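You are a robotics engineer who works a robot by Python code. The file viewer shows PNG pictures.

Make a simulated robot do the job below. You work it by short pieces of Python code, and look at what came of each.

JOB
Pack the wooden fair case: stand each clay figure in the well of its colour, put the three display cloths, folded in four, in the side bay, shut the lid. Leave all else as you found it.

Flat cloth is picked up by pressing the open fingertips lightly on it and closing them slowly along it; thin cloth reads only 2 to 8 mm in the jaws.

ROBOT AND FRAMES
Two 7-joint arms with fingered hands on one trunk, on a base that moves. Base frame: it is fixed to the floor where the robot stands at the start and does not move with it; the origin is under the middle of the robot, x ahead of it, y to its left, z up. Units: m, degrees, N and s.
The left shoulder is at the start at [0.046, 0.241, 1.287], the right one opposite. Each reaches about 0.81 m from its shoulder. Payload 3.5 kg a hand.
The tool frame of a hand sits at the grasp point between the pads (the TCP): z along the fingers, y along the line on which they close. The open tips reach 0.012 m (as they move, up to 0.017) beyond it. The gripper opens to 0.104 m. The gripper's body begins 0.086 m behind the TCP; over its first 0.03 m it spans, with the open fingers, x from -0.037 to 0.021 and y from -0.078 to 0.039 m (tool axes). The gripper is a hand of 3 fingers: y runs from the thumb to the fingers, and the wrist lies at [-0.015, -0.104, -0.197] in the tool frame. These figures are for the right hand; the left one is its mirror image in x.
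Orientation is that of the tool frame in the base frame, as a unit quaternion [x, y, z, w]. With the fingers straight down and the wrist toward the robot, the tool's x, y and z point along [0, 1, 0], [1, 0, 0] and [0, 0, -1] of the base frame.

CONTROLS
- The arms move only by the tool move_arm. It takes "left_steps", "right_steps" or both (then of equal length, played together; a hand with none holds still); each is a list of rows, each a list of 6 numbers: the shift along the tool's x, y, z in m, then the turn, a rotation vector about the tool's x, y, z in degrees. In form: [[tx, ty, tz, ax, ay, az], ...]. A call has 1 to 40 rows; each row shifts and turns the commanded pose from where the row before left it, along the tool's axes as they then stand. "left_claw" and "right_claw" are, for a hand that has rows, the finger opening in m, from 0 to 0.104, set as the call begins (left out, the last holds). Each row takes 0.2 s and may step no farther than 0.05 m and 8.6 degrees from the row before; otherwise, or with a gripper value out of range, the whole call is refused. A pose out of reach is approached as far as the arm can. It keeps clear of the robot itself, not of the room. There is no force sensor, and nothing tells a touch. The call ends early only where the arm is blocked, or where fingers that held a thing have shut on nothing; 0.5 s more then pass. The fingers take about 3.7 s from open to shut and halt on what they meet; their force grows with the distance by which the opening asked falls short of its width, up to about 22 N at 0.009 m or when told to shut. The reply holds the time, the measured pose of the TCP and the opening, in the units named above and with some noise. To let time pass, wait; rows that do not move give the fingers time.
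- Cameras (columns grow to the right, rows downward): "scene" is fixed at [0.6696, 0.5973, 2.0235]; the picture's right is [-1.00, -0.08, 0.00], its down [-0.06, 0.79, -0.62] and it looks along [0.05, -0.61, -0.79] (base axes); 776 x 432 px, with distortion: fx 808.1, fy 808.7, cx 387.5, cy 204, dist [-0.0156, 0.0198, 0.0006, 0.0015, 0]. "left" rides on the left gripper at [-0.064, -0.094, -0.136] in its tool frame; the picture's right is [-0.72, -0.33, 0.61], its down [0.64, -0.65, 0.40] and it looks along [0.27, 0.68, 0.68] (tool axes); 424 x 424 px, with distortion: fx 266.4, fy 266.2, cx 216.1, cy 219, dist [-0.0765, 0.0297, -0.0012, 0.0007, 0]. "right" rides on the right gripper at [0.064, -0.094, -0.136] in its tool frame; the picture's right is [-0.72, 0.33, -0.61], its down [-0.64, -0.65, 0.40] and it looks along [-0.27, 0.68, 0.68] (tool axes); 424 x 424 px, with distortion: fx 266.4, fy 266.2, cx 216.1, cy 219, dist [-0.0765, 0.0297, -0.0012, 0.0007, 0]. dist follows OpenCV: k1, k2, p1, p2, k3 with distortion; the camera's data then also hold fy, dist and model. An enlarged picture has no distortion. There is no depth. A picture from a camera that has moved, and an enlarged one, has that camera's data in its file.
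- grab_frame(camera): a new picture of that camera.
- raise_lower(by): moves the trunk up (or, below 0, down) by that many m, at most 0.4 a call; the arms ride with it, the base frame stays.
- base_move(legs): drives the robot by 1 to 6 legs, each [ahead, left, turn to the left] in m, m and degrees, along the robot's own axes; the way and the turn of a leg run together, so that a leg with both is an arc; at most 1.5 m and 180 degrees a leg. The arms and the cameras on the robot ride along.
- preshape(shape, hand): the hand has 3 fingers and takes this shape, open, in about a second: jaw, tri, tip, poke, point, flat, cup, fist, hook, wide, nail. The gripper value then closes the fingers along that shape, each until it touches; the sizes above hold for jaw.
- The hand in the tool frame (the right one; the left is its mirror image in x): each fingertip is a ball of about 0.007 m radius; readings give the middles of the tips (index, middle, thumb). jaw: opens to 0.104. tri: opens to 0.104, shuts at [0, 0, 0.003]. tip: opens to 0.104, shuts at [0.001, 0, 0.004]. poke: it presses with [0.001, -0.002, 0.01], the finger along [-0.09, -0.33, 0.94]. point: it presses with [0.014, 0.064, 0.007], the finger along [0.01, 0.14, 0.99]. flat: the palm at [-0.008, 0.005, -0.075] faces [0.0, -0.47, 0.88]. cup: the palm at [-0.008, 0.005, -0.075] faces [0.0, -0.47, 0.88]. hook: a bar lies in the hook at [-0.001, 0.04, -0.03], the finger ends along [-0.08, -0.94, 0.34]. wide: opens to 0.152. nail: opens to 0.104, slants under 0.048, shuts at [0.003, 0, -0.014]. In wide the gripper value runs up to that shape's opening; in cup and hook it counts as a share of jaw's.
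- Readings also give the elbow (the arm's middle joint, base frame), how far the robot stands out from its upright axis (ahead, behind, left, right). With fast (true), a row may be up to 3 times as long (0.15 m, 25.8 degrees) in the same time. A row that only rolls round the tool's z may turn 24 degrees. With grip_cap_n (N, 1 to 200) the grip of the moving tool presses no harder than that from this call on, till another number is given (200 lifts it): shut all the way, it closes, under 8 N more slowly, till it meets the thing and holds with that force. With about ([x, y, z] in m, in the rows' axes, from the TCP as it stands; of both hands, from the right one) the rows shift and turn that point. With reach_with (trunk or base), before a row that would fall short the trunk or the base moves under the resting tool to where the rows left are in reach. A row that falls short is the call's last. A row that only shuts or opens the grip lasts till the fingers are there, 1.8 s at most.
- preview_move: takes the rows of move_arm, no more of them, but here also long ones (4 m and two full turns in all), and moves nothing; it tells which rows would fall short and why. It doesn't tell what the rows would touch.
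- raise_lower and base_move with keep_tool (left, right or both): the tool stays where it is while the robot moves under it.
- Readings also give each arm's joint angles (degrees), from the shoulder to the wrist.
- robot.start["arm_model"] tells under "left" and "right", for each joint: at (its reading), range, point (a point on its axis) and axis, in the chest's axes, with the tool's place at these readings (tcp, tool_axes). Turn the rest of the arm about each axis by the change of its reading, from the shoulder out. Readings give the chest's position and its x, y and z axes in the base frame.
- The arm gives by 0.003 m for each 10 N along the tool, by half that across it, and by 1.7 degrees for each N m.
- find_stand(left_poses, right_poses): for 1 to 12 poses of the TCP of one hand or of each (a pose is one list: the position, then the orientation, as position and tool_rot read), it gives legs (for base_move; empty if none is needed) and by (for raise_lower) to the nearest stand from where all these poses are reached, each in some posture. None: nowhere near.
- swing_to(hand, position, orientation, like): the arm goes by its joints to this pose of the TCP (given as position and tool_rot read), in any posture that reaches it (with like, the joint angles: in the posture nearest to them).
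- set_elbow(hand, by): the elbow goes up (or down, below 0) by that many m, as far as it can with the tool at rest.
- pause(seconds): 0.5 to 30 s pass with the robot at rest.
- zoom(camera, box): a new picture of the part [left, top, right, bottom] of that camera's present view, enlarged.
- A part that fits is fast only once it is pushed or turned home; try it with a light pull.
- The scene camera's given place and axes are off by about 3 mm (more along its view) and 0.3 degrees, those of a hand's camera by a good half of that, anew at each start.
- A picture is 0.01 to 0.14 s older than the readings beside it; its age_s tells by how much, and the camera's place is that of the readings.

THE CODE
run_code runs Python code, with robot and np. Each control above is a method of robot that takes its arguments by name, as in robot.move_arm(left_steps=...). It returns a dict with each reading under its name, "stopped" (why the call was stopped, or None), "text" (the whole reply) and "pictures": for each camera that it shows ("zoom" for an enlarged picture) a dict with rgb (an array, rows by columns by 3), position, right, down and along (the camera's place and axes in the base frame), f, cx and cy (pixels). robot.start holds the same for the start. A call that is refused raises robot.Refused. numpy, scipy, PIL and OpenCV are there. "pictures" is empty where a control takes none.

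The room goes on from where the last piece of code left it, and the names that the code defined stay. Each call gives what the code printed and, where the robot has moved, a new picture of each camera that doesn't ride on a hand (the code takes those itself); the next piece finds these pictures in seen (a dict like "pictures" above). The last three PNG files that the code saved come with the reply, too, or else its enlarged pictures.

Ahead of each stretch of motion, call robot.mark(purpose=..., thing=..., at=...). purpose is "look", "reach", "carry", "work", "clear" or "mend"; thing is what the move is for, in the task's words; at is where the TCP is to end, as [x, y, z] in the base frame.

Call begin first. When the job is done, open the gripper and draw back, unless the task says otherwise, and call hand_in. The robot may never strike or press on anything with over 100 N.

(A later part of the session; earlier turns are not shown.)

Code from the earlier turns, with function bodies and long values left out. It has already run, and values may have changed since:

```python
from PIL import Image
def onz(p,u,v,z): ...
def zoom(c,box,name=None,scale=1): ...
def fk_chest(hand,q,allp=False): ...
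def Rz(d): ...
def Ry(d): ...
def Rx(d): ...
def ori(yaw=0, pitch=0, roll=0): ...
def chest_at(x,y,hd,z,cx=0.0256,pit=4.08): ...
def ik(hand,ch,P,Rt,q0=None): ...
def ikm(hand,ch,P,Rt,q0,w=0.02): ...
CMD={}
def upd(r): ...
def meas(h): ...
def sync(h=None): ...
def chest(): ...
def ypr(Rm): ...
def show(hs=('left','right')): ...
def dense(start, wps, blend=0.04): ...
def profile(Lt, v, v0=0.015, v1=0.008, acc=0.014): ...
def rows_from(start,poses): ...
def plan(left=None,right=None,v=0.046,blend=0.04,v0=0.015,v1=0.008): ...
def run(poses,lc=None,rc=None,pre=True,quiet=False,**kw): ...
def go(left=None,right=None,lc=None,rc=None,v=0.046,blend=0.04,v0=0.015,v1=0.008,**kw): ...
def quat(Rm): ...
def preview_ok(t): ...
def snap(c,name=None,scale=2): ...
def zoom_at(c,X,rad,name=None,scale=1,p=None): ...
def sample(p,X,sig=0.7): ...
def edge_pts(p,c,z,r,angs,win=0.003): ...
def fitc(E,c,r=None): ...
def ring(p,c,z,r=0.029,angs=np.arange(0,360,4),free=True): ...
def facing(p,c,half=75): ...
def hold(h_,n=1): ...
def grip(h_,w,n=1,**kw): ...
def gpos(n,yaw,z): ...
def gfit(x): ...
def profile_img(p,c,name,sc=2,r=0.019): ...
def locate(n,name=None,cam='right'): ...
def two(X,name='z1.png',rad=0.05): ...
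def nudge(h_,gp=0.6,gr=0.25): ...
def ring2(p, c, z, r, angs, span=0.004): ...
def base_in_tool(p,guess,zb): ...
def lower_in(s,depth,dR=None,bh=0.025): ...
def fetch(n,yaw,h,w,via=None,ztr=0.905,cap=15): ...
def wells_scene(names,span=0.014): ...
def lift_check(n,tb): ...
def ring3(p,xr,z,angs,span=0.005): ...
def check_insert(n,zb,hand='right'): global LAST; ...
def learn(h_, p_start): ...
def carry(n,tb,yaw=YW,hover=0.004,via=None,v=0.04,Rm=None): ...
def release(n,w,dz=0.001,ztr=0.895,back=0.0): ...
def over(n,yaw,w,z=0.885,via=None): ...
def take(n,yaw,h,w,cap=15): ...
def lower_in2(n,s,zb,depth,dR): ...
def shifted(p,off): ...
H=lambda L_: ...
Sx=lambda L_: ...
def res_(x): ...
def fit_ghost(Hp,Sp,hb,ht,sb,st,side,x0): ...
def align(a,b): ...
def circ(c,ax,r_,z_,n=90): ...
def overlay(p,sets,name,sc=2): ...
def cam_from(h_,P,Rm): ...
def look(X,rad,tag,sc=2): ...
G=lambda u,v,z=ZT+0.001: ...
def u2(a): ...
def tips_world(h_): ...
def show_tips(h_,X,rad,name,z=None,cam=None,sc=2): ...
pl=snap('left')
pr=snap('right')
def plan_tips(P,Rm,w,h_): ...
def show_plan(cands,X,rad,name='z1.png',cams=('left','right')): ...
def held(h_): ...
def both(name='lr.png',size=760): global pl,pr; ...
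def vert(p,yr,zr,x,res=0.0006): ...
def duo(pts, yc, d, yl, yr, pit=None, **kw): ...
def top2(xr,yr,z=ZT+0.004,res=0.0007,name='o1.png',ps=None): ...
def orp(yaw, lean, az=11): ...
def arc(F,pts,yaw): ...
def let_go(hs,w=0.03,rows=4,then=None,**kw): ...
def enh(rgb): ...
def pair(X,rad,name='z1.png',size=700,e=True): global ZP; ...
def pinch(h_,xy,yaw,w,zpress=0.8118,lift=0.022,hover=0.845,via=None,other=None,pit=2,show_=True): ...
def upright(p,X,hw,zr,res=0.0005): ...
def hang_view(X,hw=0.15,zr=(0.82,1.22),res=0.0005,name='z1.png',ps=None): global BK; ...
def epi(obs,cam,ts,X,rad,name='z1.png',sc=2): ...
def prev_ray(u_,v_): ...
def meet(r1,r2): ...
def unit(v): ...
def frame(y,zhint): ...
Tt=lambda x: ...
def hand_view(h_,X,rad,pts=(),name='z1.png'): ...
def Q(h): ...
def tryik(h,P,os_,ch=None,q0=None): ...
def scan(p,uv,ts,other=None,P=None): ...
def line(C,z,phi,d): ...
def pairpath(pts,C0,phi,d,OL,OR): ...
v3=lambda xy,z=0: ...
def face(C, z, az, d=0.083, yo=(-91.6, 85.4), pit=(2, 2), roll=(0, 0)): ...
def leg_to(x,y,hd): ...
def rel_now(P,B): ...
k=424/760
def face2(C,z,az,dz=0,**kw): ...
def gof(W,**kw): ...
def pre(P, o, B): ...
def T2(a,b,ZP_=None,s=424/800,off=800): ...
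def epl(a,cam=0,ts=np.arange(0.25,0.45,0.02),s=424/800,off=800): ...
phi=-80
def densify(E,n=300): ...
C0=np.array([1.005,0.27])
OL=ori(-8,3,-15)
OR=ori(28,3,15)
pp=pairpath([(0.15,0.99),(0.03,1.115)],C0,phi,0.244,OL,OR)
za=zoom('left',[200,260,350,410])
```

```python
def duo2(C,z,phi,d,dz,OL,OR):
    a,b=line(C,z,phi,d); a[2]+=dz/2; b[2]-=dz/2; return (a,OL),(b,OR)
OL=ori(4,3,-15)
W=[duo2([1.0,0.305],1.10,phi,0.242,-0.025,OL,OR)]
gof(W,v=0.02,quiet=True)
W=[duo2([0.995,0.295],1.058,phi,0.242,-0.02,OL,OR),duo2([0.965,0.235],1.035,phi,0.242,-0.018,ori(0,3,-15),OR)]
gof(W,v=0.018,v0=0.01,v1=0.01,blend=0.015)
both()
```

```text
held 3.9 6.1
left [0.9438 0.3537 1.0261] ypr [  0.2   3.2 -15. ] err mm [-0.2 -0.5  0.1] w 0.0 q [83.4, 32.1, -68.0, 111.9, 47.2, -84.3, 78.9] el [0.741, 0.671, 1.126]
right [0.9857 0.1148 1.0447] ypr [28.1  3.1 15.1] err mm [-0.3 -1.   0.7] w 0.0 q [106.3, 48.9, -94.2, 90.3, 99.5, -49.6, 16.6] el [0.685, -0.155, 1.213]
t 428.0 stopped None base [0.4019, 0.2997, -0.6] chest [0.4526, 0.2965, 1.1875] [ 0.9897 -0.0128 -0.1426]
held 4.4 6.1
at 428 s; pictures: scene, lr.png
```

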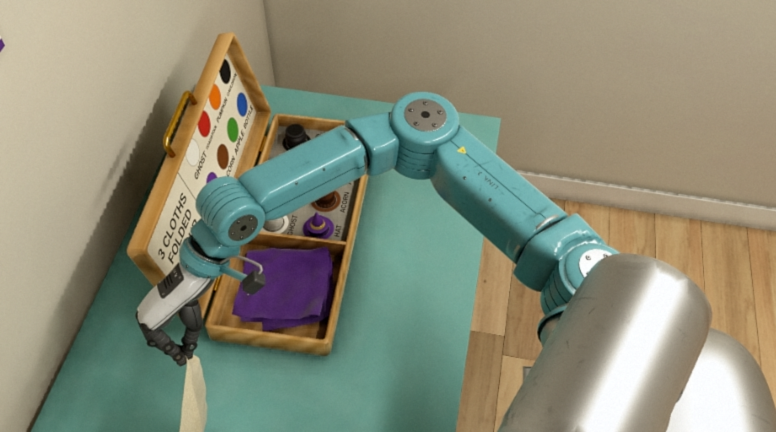

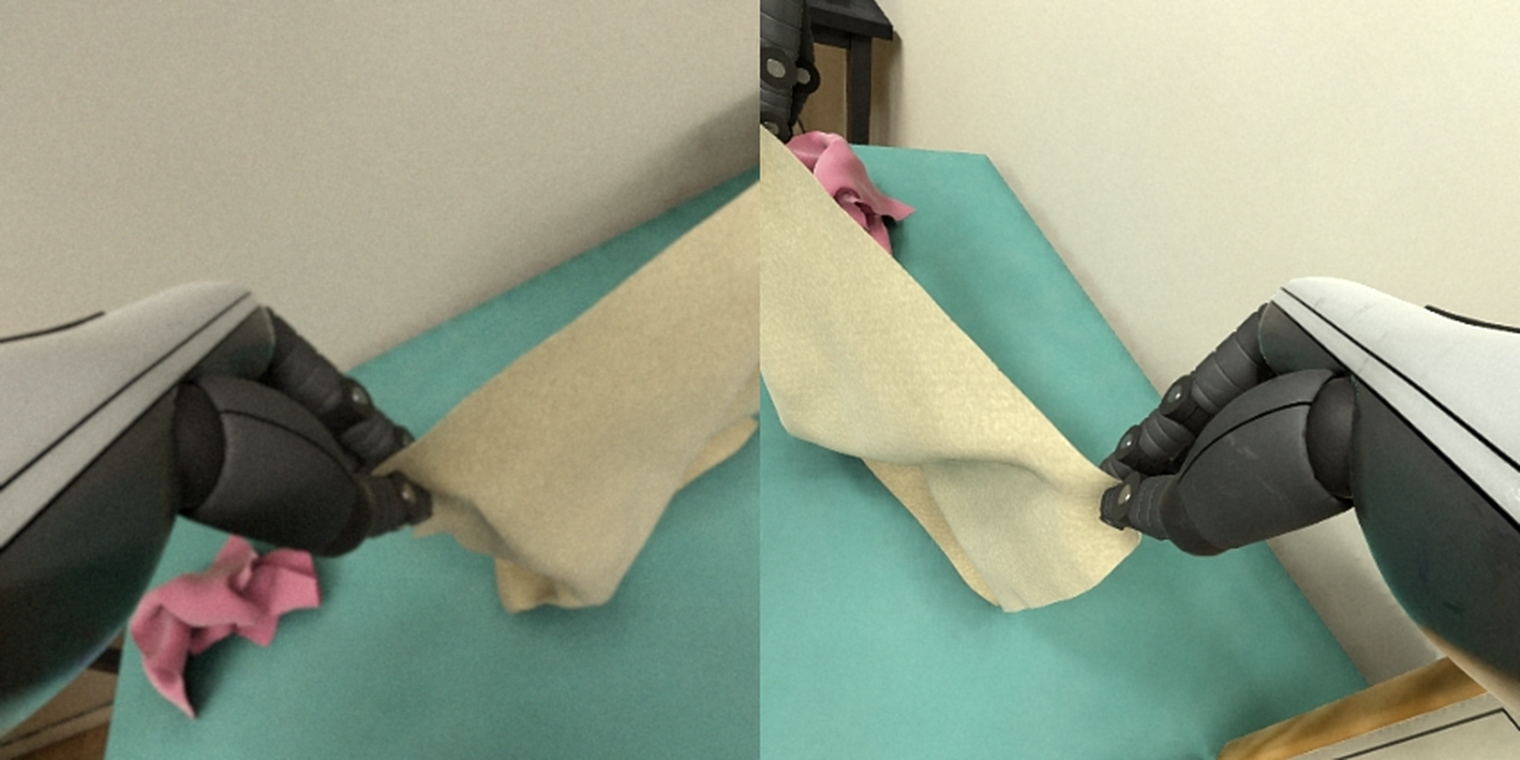

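```python
OL=ori(-30,0,-20); OR=ori(36,3,15)
W=[duo2([0.905,0.222],1.005,phi,0.242,-0.014,ori(-10,2,-16),ori(31,3,15)),duo2([0.83,0.215],0.94,phi,0.241,-0.008,ori(-22,1,-18),ori(34,3,15)),duo2([0.765,0.21],0.888,phi,0.24,0,OL,OR)]
gof(W,v=0.026,v0=0.012,blend=0.04)
both()
top2((0.7,1.1),(0.05,0.5),0.802,0.0006,ps=[pl,pr])
```

```text
left [0.744  0.3269 0.8879] ypr [-29.7   0.1 -20. ] err mm [-0.2 -1.3 -0.1] w 0.0 q [59.8, 44.8, -79.0, 138.2, 34.5, -64.5, 70.2] el [0.665, 0.727, 1.043]
right [0.7855 0.0909 0.8885] ypr [35.7  3.2 15.2] err mm [-0.3 -0.9  0.5] w 0.0 q [87.9, 76.6, -104.8, 130.3, 67.3, -30.6, 28.7] el [0.56, -0.232, 1.159]
t 431.0 stopped None base [0.4019, 0.2997, -0.6] chest [0.4529, 0.2965, 1.1869] [ 0.9896 -0.0129 -0.1432]
held 4.2 5.4
at 431 s; pictures: scene, lr.png, o1.png
```

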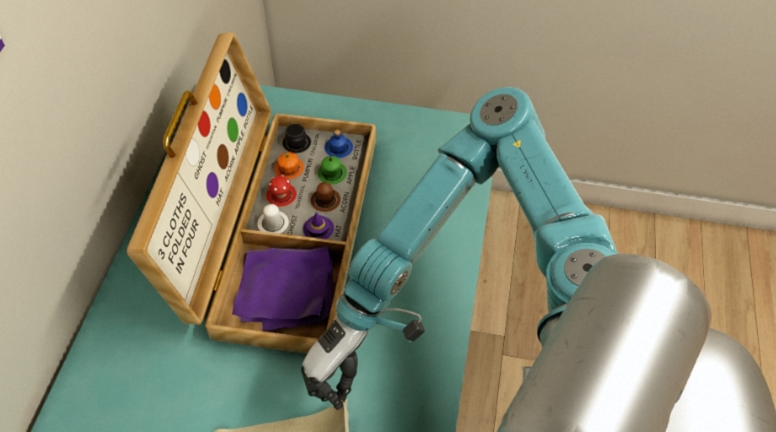

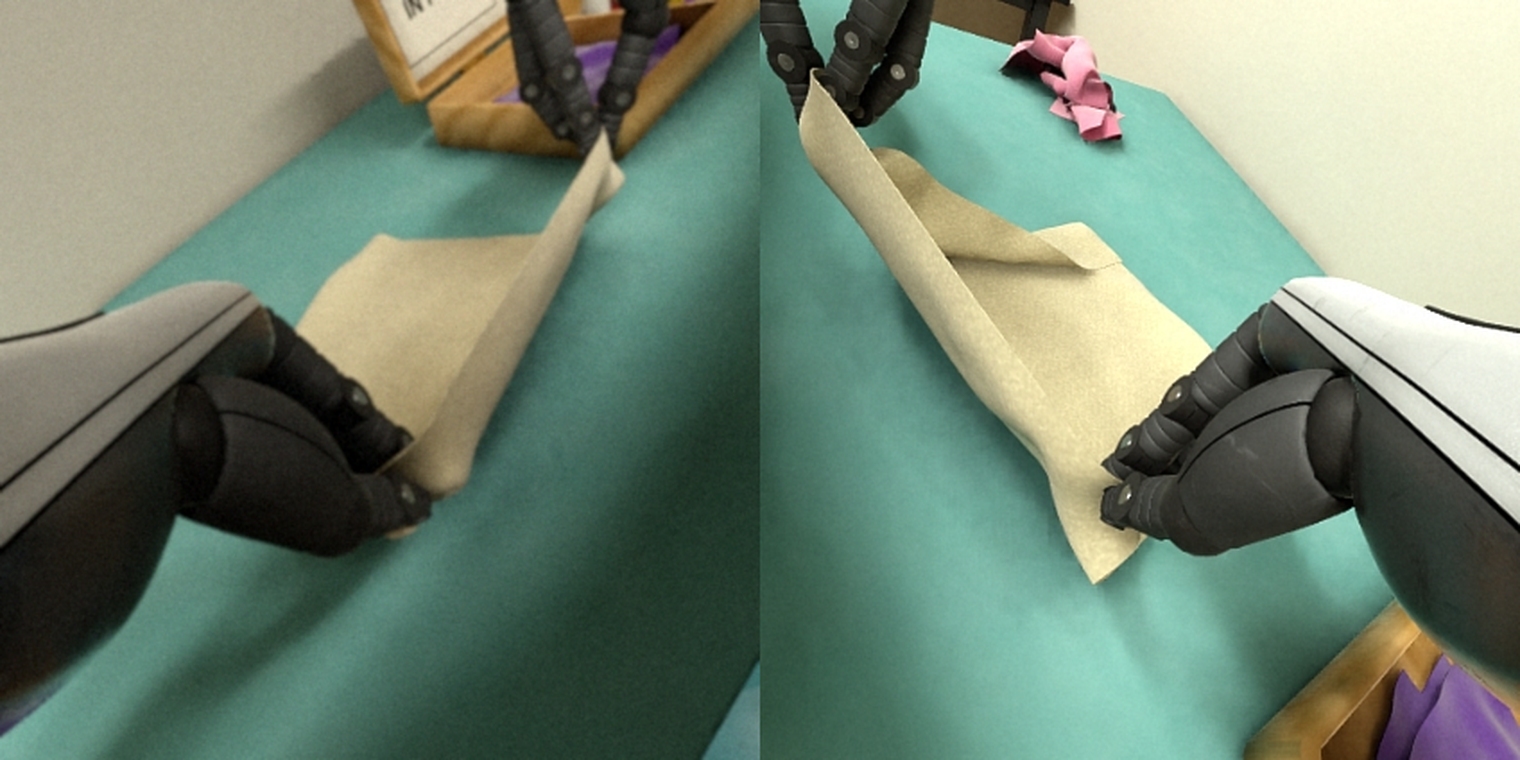

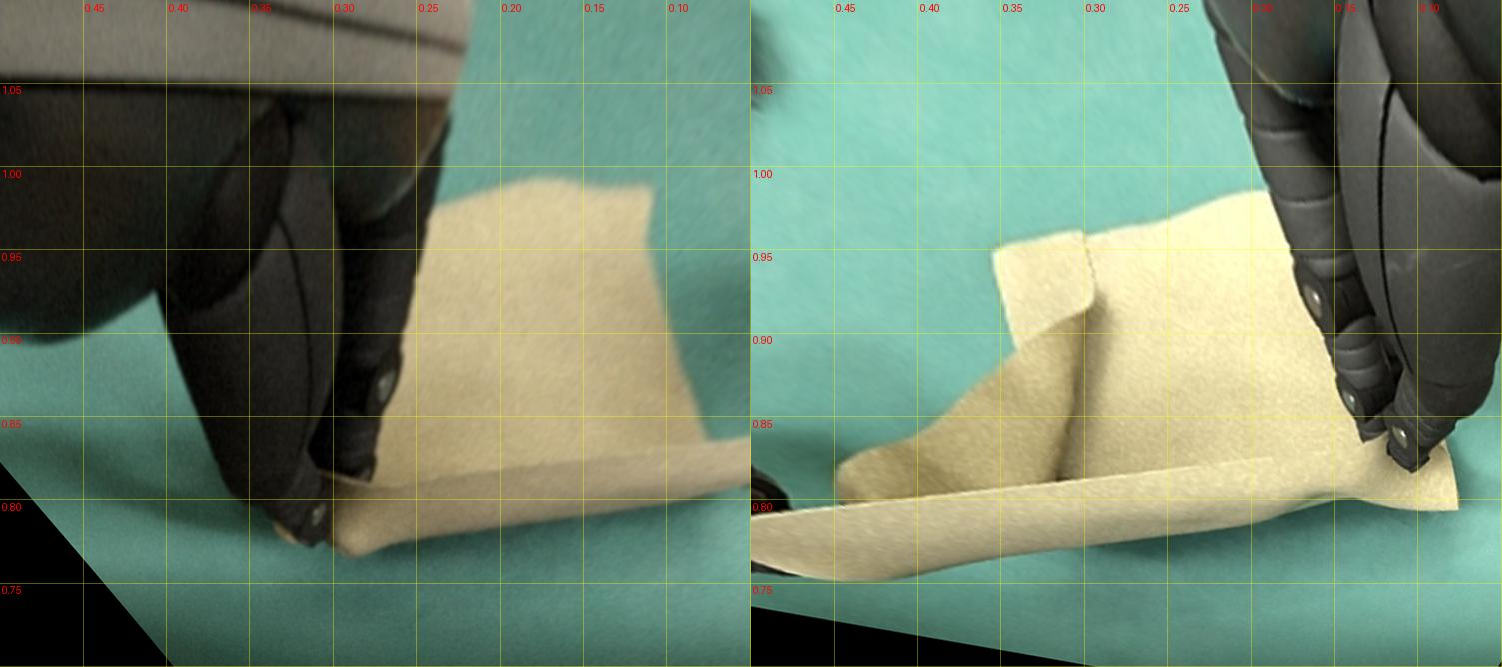

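```python
phi=-86
for C,z,ol,or_ in [([0.81,0.245],1.10,(-20,3,-15),(36,3,15)),([0.82,0.245],1.07,(-10,3,-15),(36,3,15)),([1.045,0.26],0.885,(-10,3,-15),(55,3,12)),([0.87,0.25],0.83,(-30,12,-15),(36,12,15))]:
    a,b=line(C,z,phi,0.242); tryik('left',a,[ol]); tryik('right',b,[or_])
```

```text
l [0.802 0.366 1.1  ] (-20, 3, -15) [ 91.  43. -59. 137.  71. -87.  75.] e 0.0 m 7 el [0.72 0.72 1.17]
r [0.818 0.124 1.1  ] (36, 3, 15) [113.  68. -86. 126. 100. -59.  30.] e 0.0 m 18 el [ 0.6  -0.21  1.22]
l [0.812 0.366 1.07 ] (-10, 3, -15) [ 91.  42. -66. 139.  62. -90.  88.] e 0.0 m 5 el [0.72 0.72 1.17]
r [0.828 0.124 1.07 ] (36, 3, 15) [110.  68. -89. 126.  96. -55.  29.] e 0.0 m 18 el [ 0.6  -0.21  1.21]
l [1.037 0.381 0.885] (-10, 3, -15) [ 73.  29. -72.  81.  49. -52.  51.] e 0.0 m 52 el [0.73 0.66 1.07]
r [1.053 0.139 0.885] (55, 3, 12) [ 82.  17. -71.  29. 109. -65. -52.] e 0.0 m 27 el [ 0.76 -0.01  1.11]
l [0.862 0.371 0.83 ] (-30, 12, -15) [ 56.  48. -79. 117.  24. -40.  62.] e 0.0 m 27 el [0.65 0.74 1.04]
r [0.878 0.129 0.83 ] (36, 12, 15) [ 74.  59. -98. 109.  54. -18.  36.] e 0.0 m 35 el [ 0.63 -0.19  1.11]
at 431 s; pictures: none, as the robot has not moved
```

```python
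robot.mark(purpose='mend',thing='cream display cloth',at=[0.83,0.125,1.11])
OL=ori(-10,3,-15); OR=ori(36,3,15)
gof([duo2([0.815,0.23],1.0,-83,0.241,-0.008,ori(-20,2,-18),OR),duo2([0.825,0.245],1.105,phi,0.242,-0.018,OL,OR)],v=0.036,v0=0.012,blend=0.05)
robot.pause(seconds=0.6)
both()
```

```text
left [0.8161 0.3651 1.0957] ypr [-10.1   3.1 -15. ] err mm [-0.5 -0.6 -0.3] w 0.0 q [91.8, 39.6, -60.4, 136.1, 65.7, -93.9, 85.1] el [0.727, 0.706, 1.17]
right [0.8327 0.1237 1.1149] ypr [36.3  3.1 15.2] err mm [-0.7 -0.6  0.9] w 0.0 q [117.3, 65.8, -88.9, 122.0, 103.7, -59.0, 27.1] el [0.608, -0.209, 1.233]
t 433.3 stopped None base [0.4019, 0.2997, -0.6] chest [0.4529, 0.2966, 1.1863] [ 0.9895 -0.0129 -0.1436]
held 4.5 5.4
at 434 s; pictures: scene, lr.png
```

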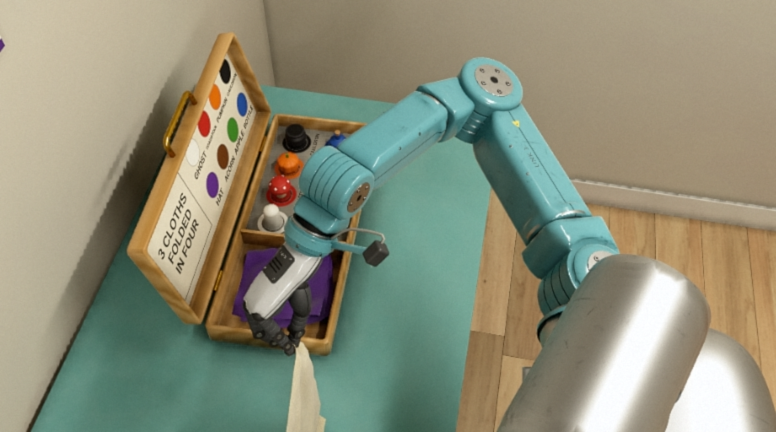

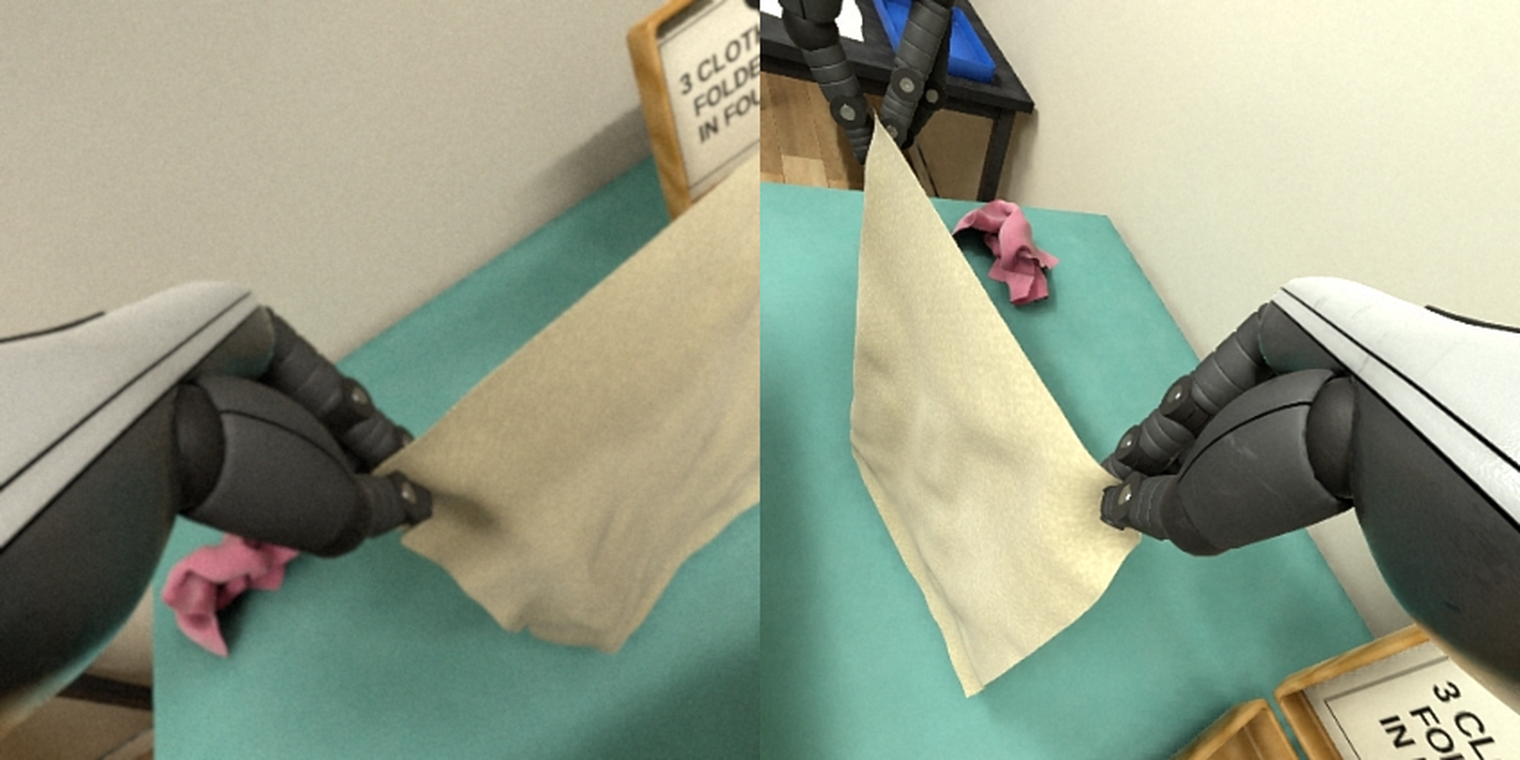

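```python
W=[duo2([0.825,0.285],1.098,phi,0.242,-0.018,OL,OR),duo2([0.858,0.277],1.06,phi,0.242,-0.018,OL,OR),duo2([0.935,0.26],0.978,phi,0.242,-0.014,OL,ori(40,3,14)),duo2([1.0,0.262],0.918,phi,0.242,-0.008,OL,ori(45,3,12)),duo2([1.058,0.265],0.888,phi,0.241,0,OL,ori(48,4,10))]
robot.mark(purpose='work',thing='cream display cloth',at=list(W[-1][1][0]))
gof(W,v=0.026,v0=0.012,blend=0.02)
both()
top2((0.76,1.14),(0.05,0.5),0.802,0.0006,ps=[pl,pr])
```

```text
left [1.0496 0.3846 0.8875] ypr [ -9.8   3.  -15. ] err mm [ 0.  -0.6 -0.5] w 0.0 q [73.4, 27.7, -71.2, 76.8, 50.9, -51.7, 47.3] el [0.735, 0.649, 1.074]
right [1.0654 0.1435 0.8884] ypr [48.1  3.8 10.2] err mm [-1.  -1.3  0.4] w 0.0 q [84.9, 21.4, -83.8, 39.6, 115.2, -53.0, -40.9] el [0.753, -0.031, 1.119]
t 438.2 stopped None base [0.4019, 0.2997, -0.6] chest [0.453, 0.2964, 1.1863] [ 0.9895 -0.0129 -0.1437]
held 4.5 6.0
at 438 s; pictures: scene, lr.png, o1.png
```

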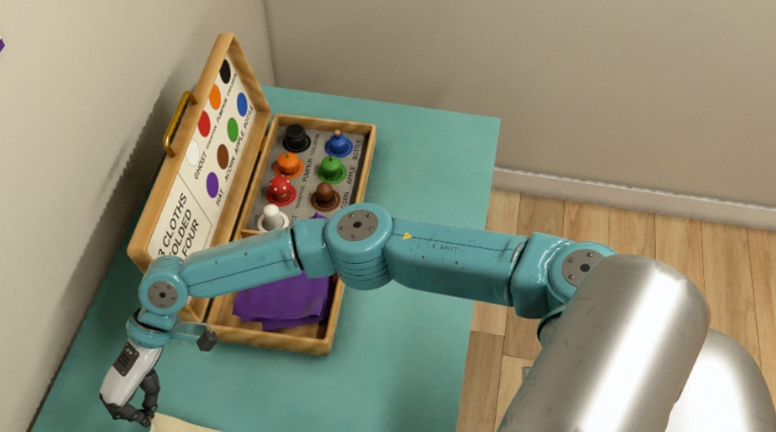

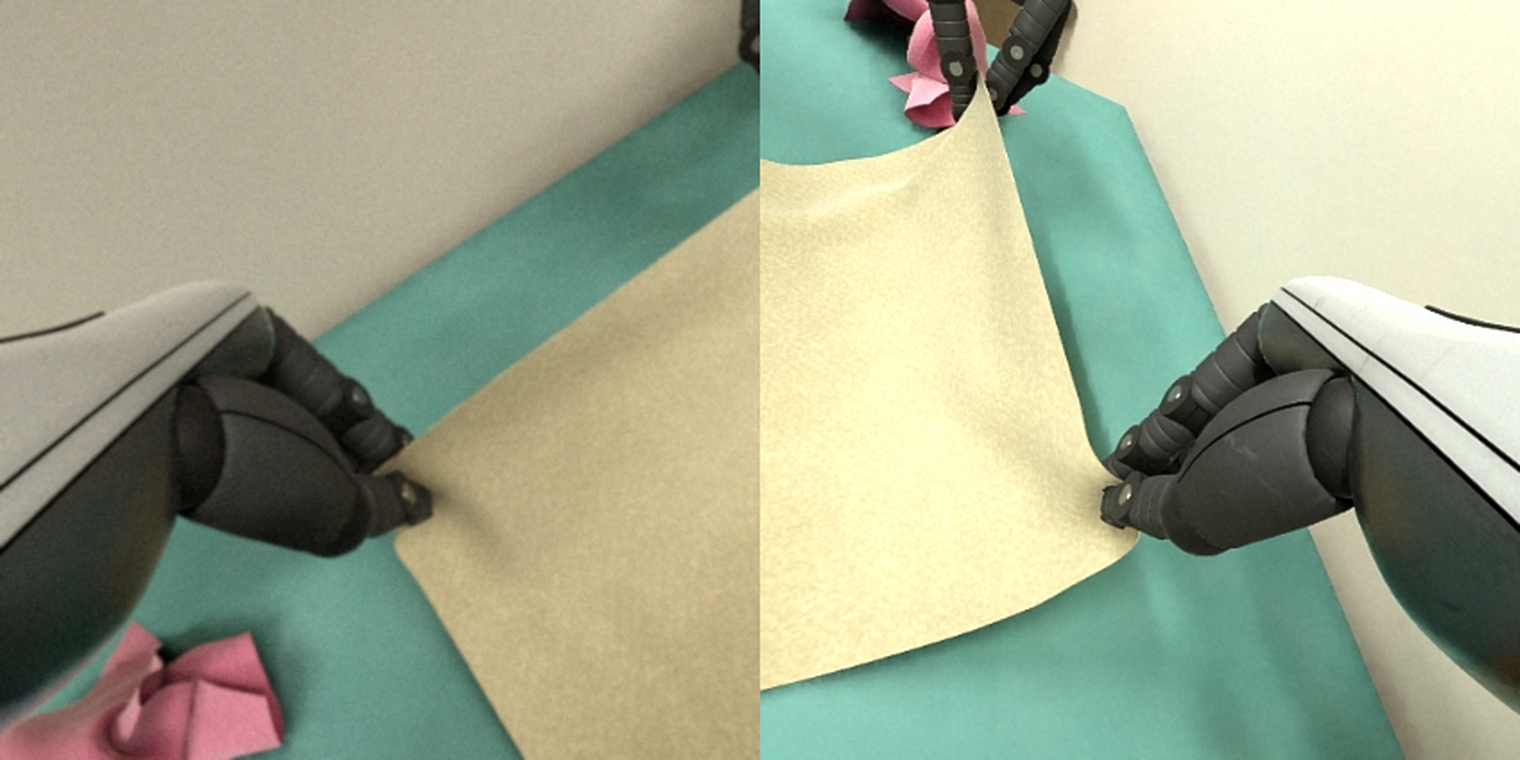

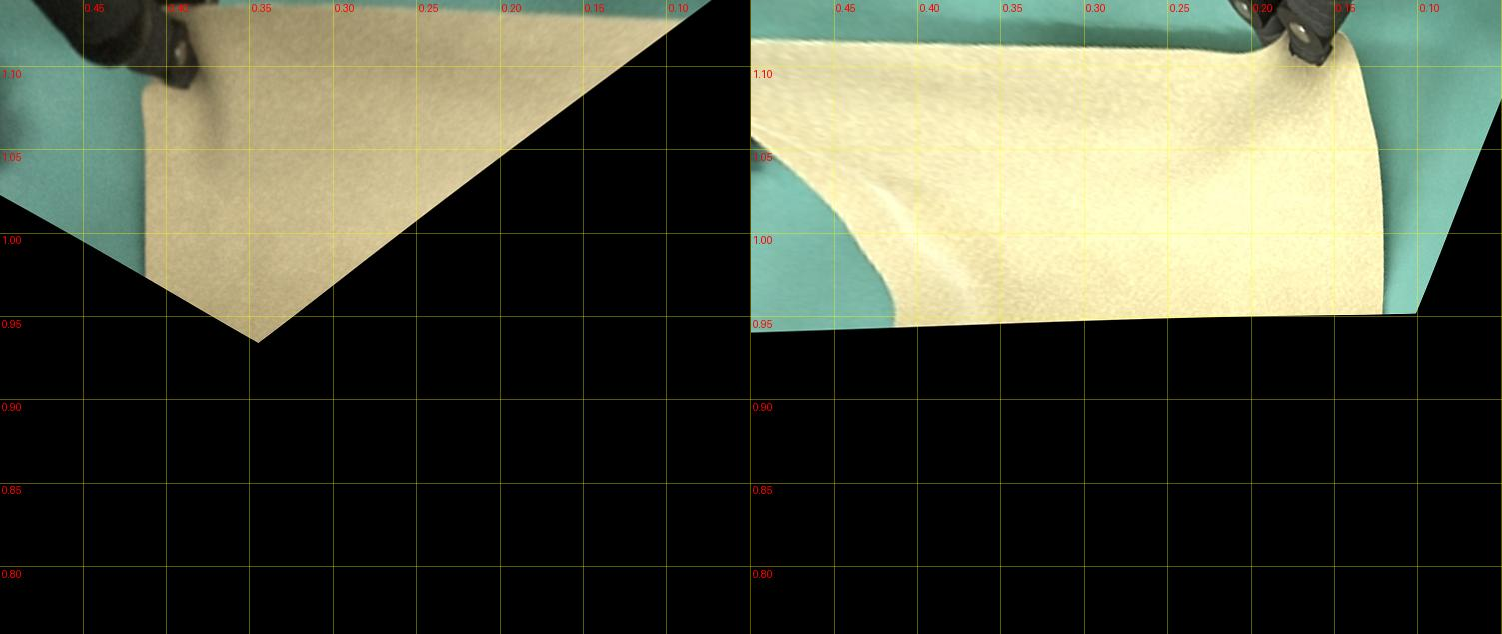

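```python
OL=ori(-38,3,-12); OR=ori(48,3,10)
W=[duo2([1.02,0.263],0.908,phi,0.241,-0.008,ori(-22,3,-14),OR),duo2([0.98,0.261],0.912,phi,0.241,-0.01,ori(-32,3,-13),OR),duo2([0.945,0.259],0.902,phi,0.241,-0.01,OL,OR)]
gof(W,v=0.022,v0=0.01,v1=0.008,blend=0.03)
both()
top2((0.78,1.06),(0.07,0.47),0.802,0.0005,ps=[pl,pr])
```

```text
left [0.9357 0.3787 0.8967] ypr [-37.8   3.2 -12. ] err mm [-0.9 -0.5 -0.3] w 0.0 q [71.5, 40.7, -73.2, 99.9, 65.8, -50.7, 24.7] el [0.702, 0.71, 1.08]
right [0.9525 0.1381 0.9075] ypr [47.9  3.2 10. ] err mm [-0.9 -0.7  0.5] w 0.0 q [91.1, 46.4, -96.5, 89.8, 101.5, -39.5, -9.8] el [0.694, -0.146, 1.152]
t 440.5 stopped None base [0.4019, 0.2997, -0.6] chest [0.4529, 0.2966, 1.1866] [ 0.9896 -0.0128 -0.1434]
held 4.0 6.0
at 441 s; pictures: scene, lr.png, o1.png
```

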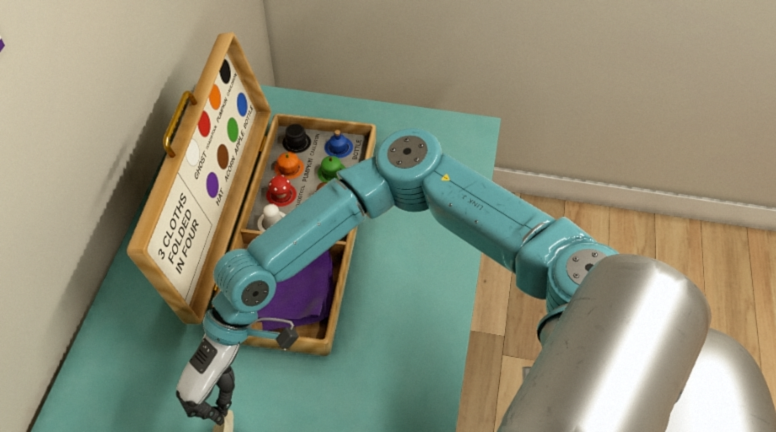

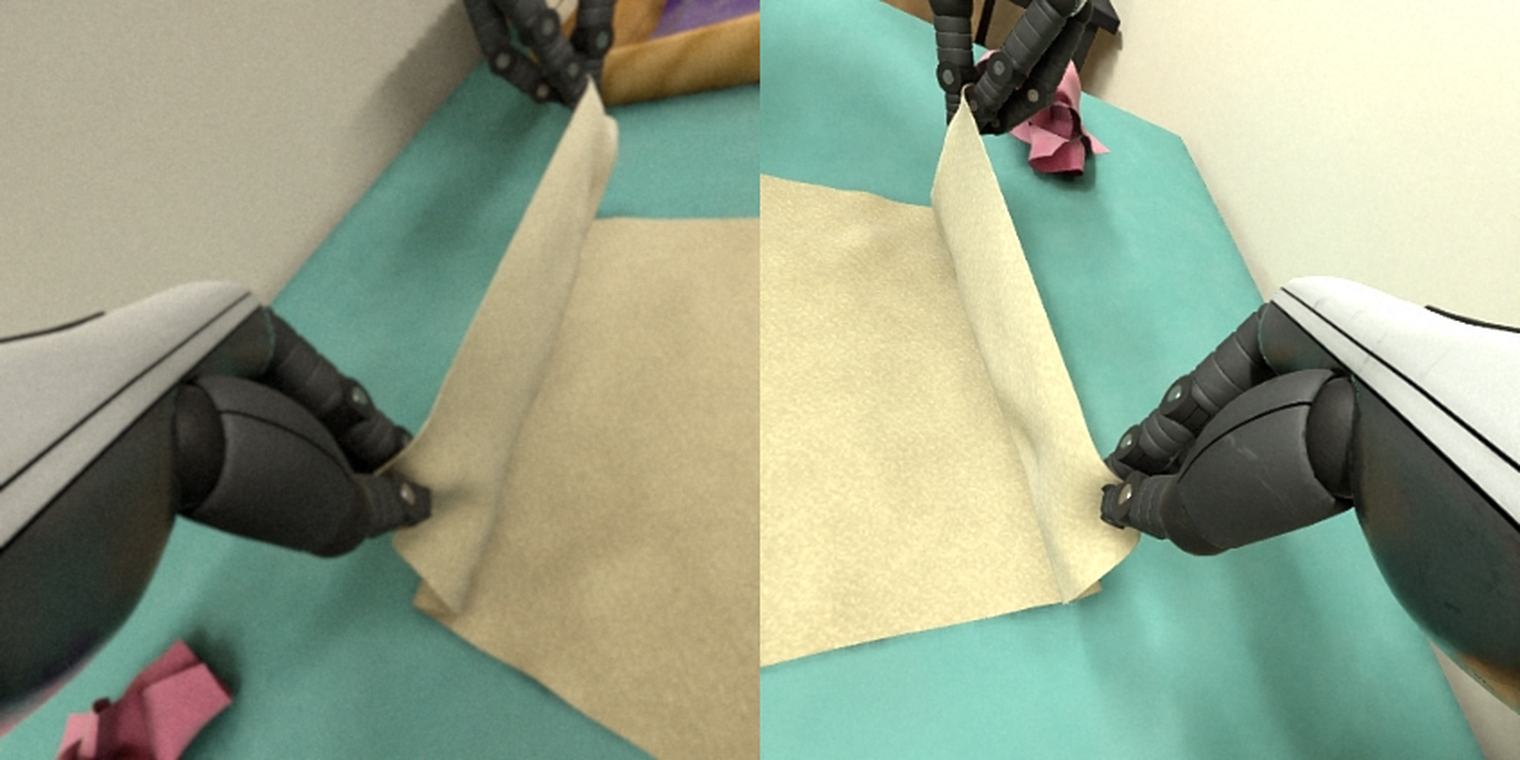

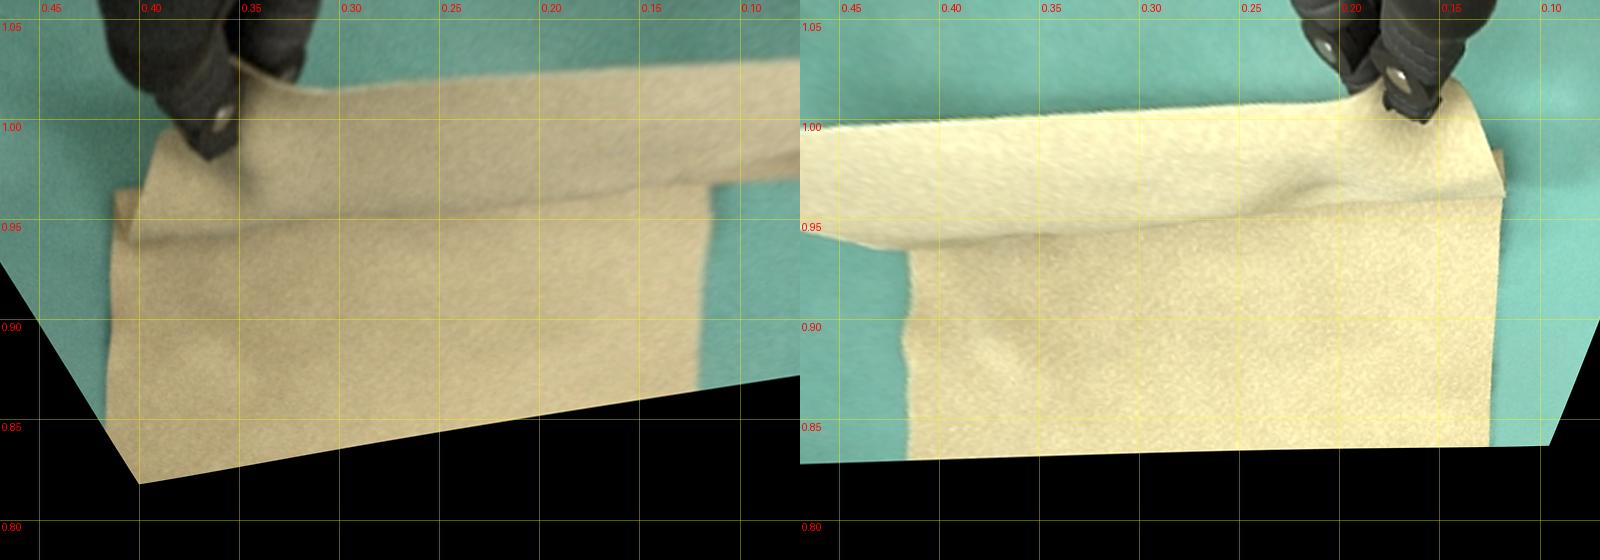

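```python
OL=ori(-42,3,-12); OR=ori(50,3,10)
gof([duo2([0.908,0.262],0.885,-88,0.241,-0.008,OL,OR)],v=0.018,v0=0.01,v1=0.008)
both()
top2((0.76,1.04),(0.07,0.47),0.802,0.0005,ps=[pl,pr])
```

```text
left [0.9038 0.3819 0.8808] ypr [-41.5   3.2 -11.9] err mm [ 0.  -0.5 -0.2] w 0.0 q [69.3, 44.1, -75.2, 105.2, 65.3, -48.2, 23.4] el [0.688, 0.724, 1.077]
right [0.9116 0.1413 0.8893] ypr [49.7  3.2  9.9] err mm [-0.6 -0.3  0.3] w 0.0 q [89.3, 50.8, -98.5, 99.2, 95.3, -36.0, -5.0] el [0.676, -0.163, 1.147]
t 442.2 stopped None base [0.4019, 0.2997, -0.6] chest [0.4527, 0.2966, 1.1872] [ 0.9897 -0.0129 -0.1429]
held 4.5 5.5
at 442 s; pictures: scene, lr.png, o1.png
```

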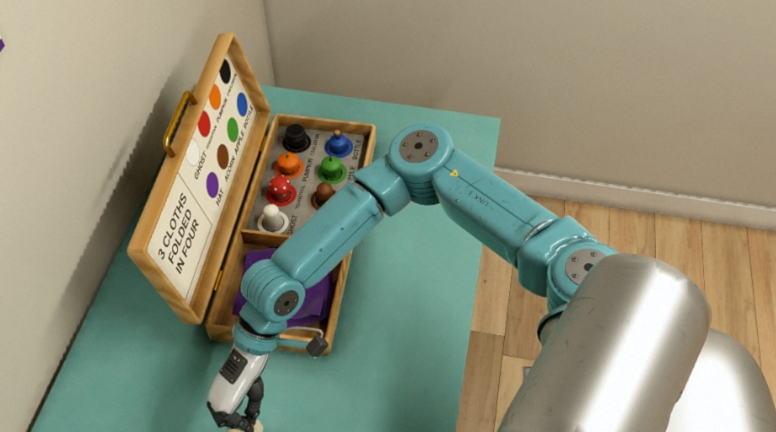

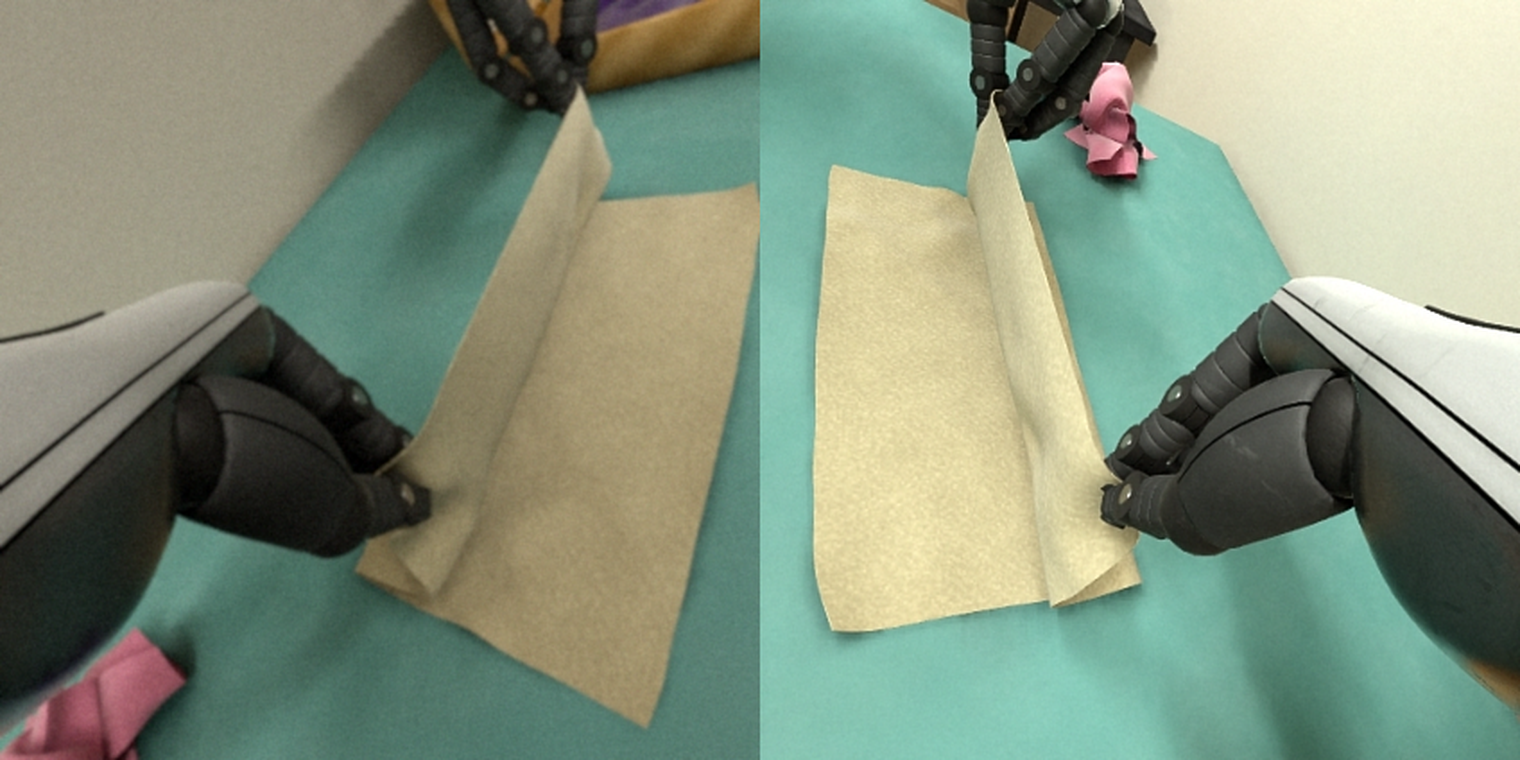

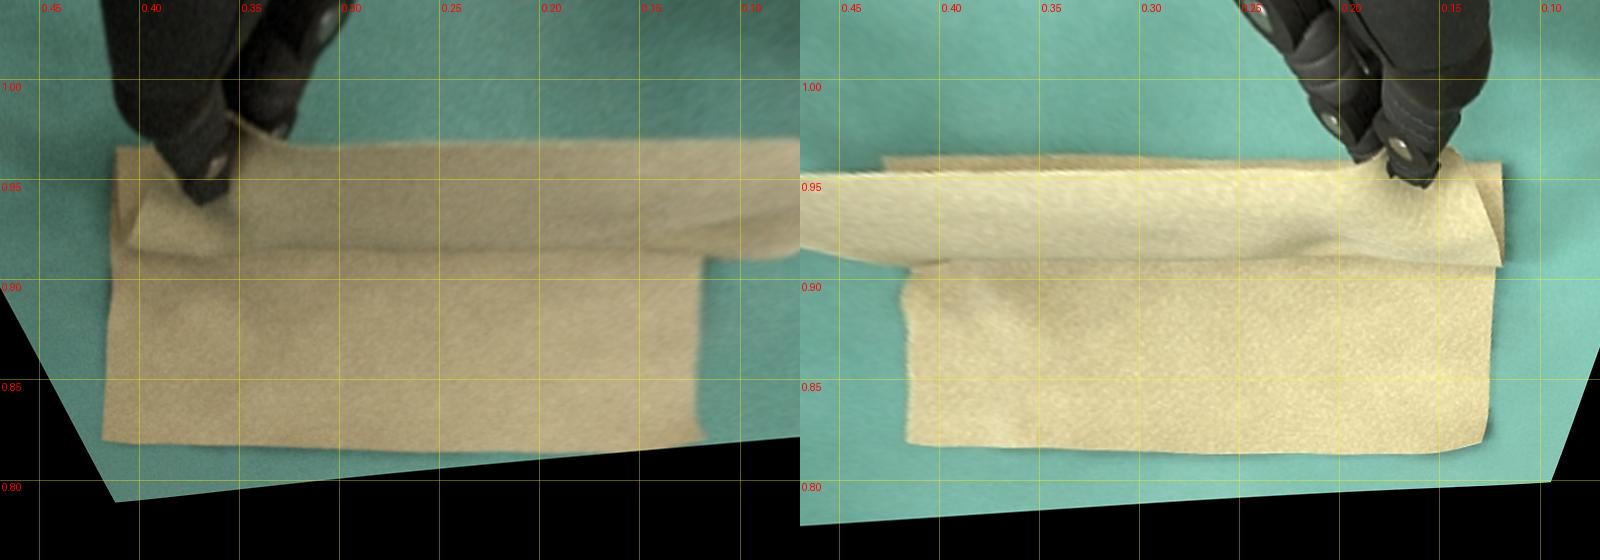

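```python
OL=ori(-28,10,-14); OR=ori(34,10,14)
go(left=[([0.878,0.389,0.857],ori(-34,7,-13)),([0.864,0.391,0.829],OL)],right=[([0.868,0.147,0.865],ori(40,7,12)),([0.846,0.149,0.829],OR)],v=0.016,v0=0.008,v1=0.005,blend=0.02)
print(held('left'),held('right'))
both()
top2((0.76,1.04),(0.07,0.47),0.806,0.0005,ps=[pl,pr])
```

```text
left [0.8641 0.39   0.829 ] ypr [-27.7   9.8 -13.9] err mm [ 0.1 -1.   0. ] w 0.0 q [49.1, 48.9, -69.9, 117.4, 28.7, -44.5, 54.0] el [0.629, 0.744, 1.026]
right [0.8451 0.1481 0.8293] ypr [34.1  9.9 14. ] err mm [-0.9 -0.9  0.3] w 0.0 q [68.3, 60.0, -93.2, 117.4, 37.0, -26.5, 51.7] el [0.617, -0.193, 1.096]
t 444.4 stopped None base [0.4019, 0.2997, -0.6] chest [0.4525, 0.2965, 1.1877] [ 0.9897 -0.0129 -0.1424]
4.2 4.5
at 444 s; pictures: scene, lr.png, o1.png
```

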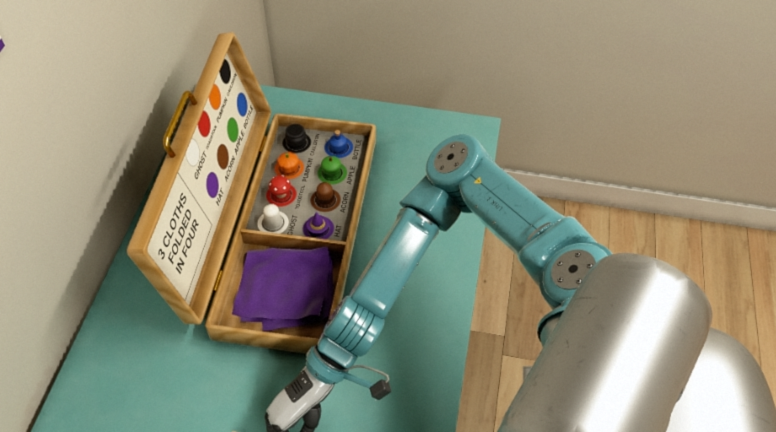

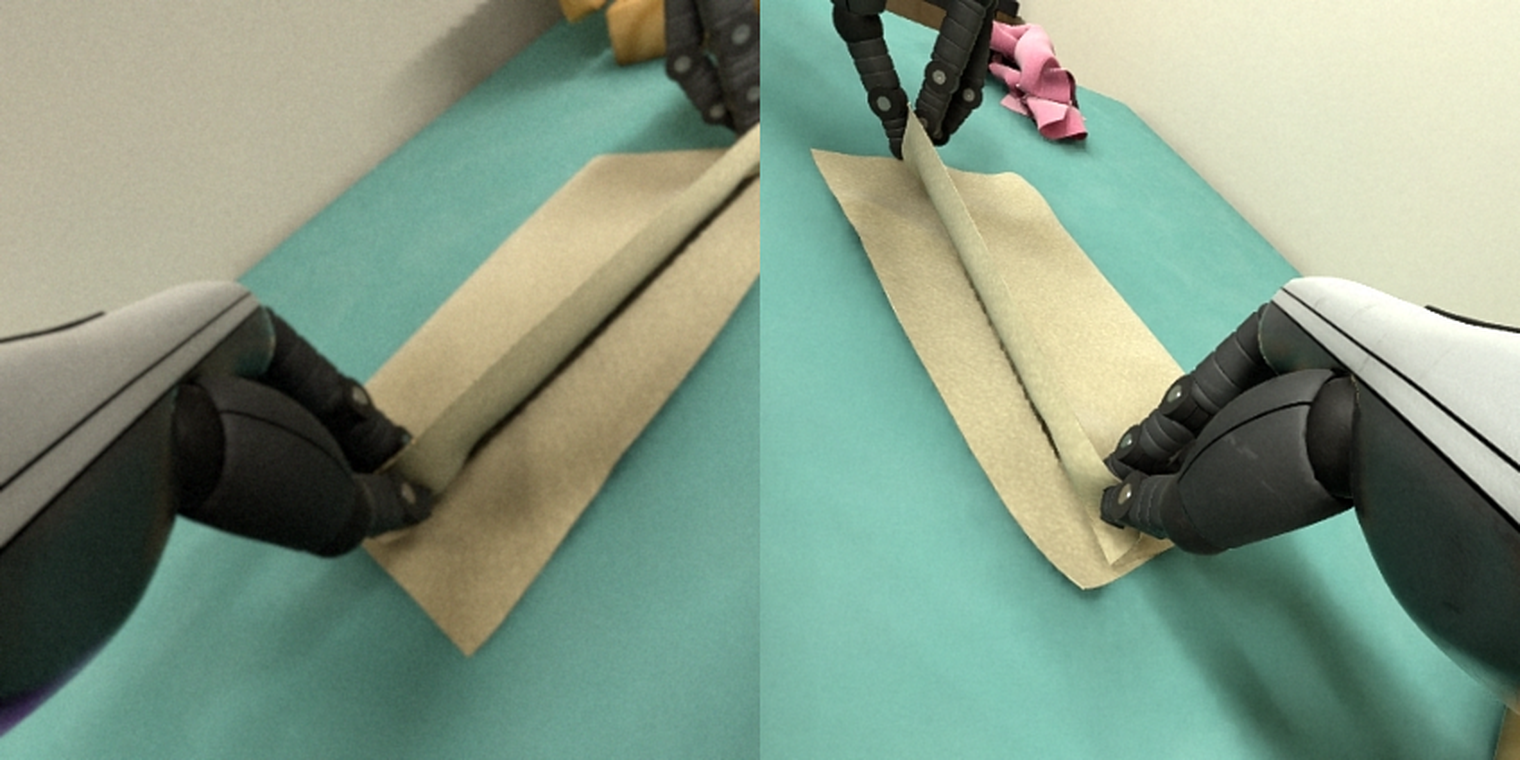

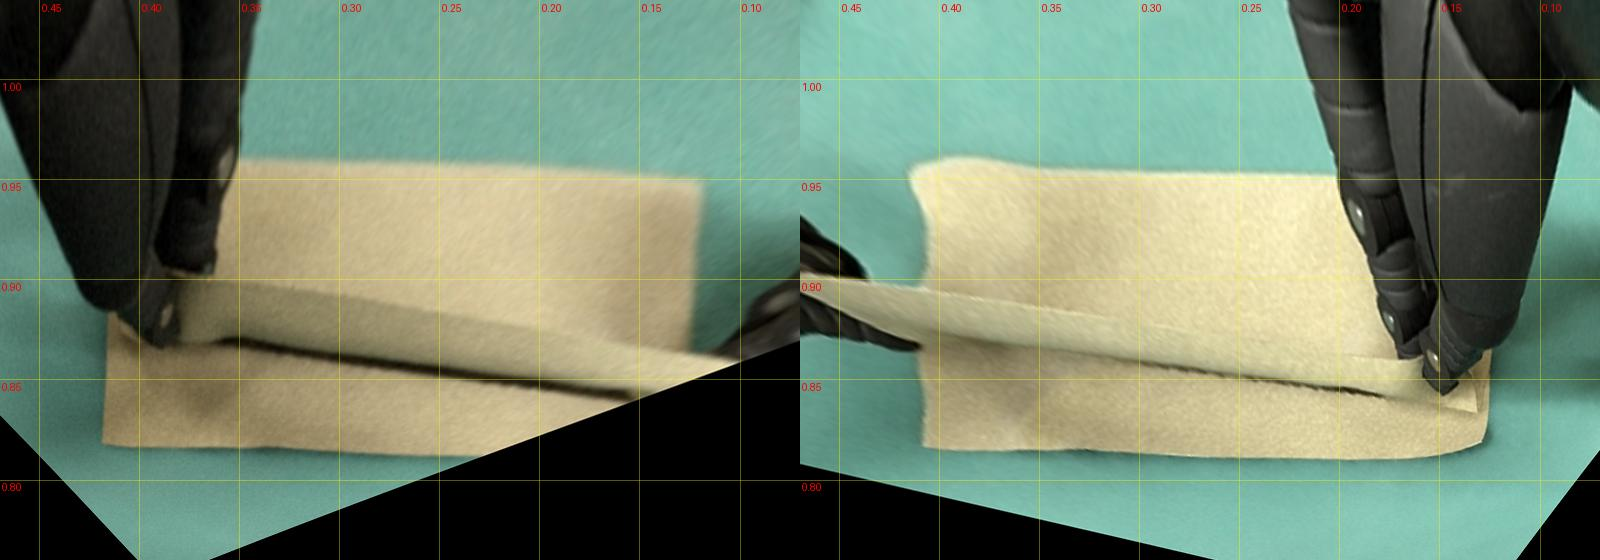

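```python
pL=CMD['left'][0]; pR=CMD['right'][0]
robot.mark(purpose='clear',thing='cream display cloth',at=list(pR+[-0.02,-0.02,0.06]))
let_go(['left','right'],0.045,4,then=dict(
  left=[(pL+v3(0.022*u2(150),0.003),None),(pL+v3(0.034*u2(135),0.055),None)],
  right=[(pR+v3(0.02*u2(-150),0.003),None),(pR+v3(0.032*u2(-135),0.055),None)],v=0.018,blend=0.01))
both()
top2((0.76,1.04),(0.07,0.47),0.806,0.0005,ps=[pl,pr])
```

```text
left [0.8396 0.4145 0.8838] ypr [-27.7   9.8 -14. ] err mm [-0.4 -0.5 -0.2] w 0.046 q [52.9, 57.9, -67.9, 129.4, 34.9, -48.8, 55.6] el [0.615, 0.776, 1.062]
right [0.8229 0.1251 0.8843] ypr [34.2 10.  14. ] err mm [-0.5 -1.3  0.3] w 0.046 q [74.9, 69.6, -92.9, 127.8, 47.0, -29.7, 46.3] el [0.587, -0.218, 1.13]
t 447.7 stopped None base [0.4019, 0.2997, -0.6] chest [0.4528, 0.2966, 1.1868] [ 0.9896 -0.0129 -0.1432]
at 448 s; pictures: scene, lr.png, o1.png
```

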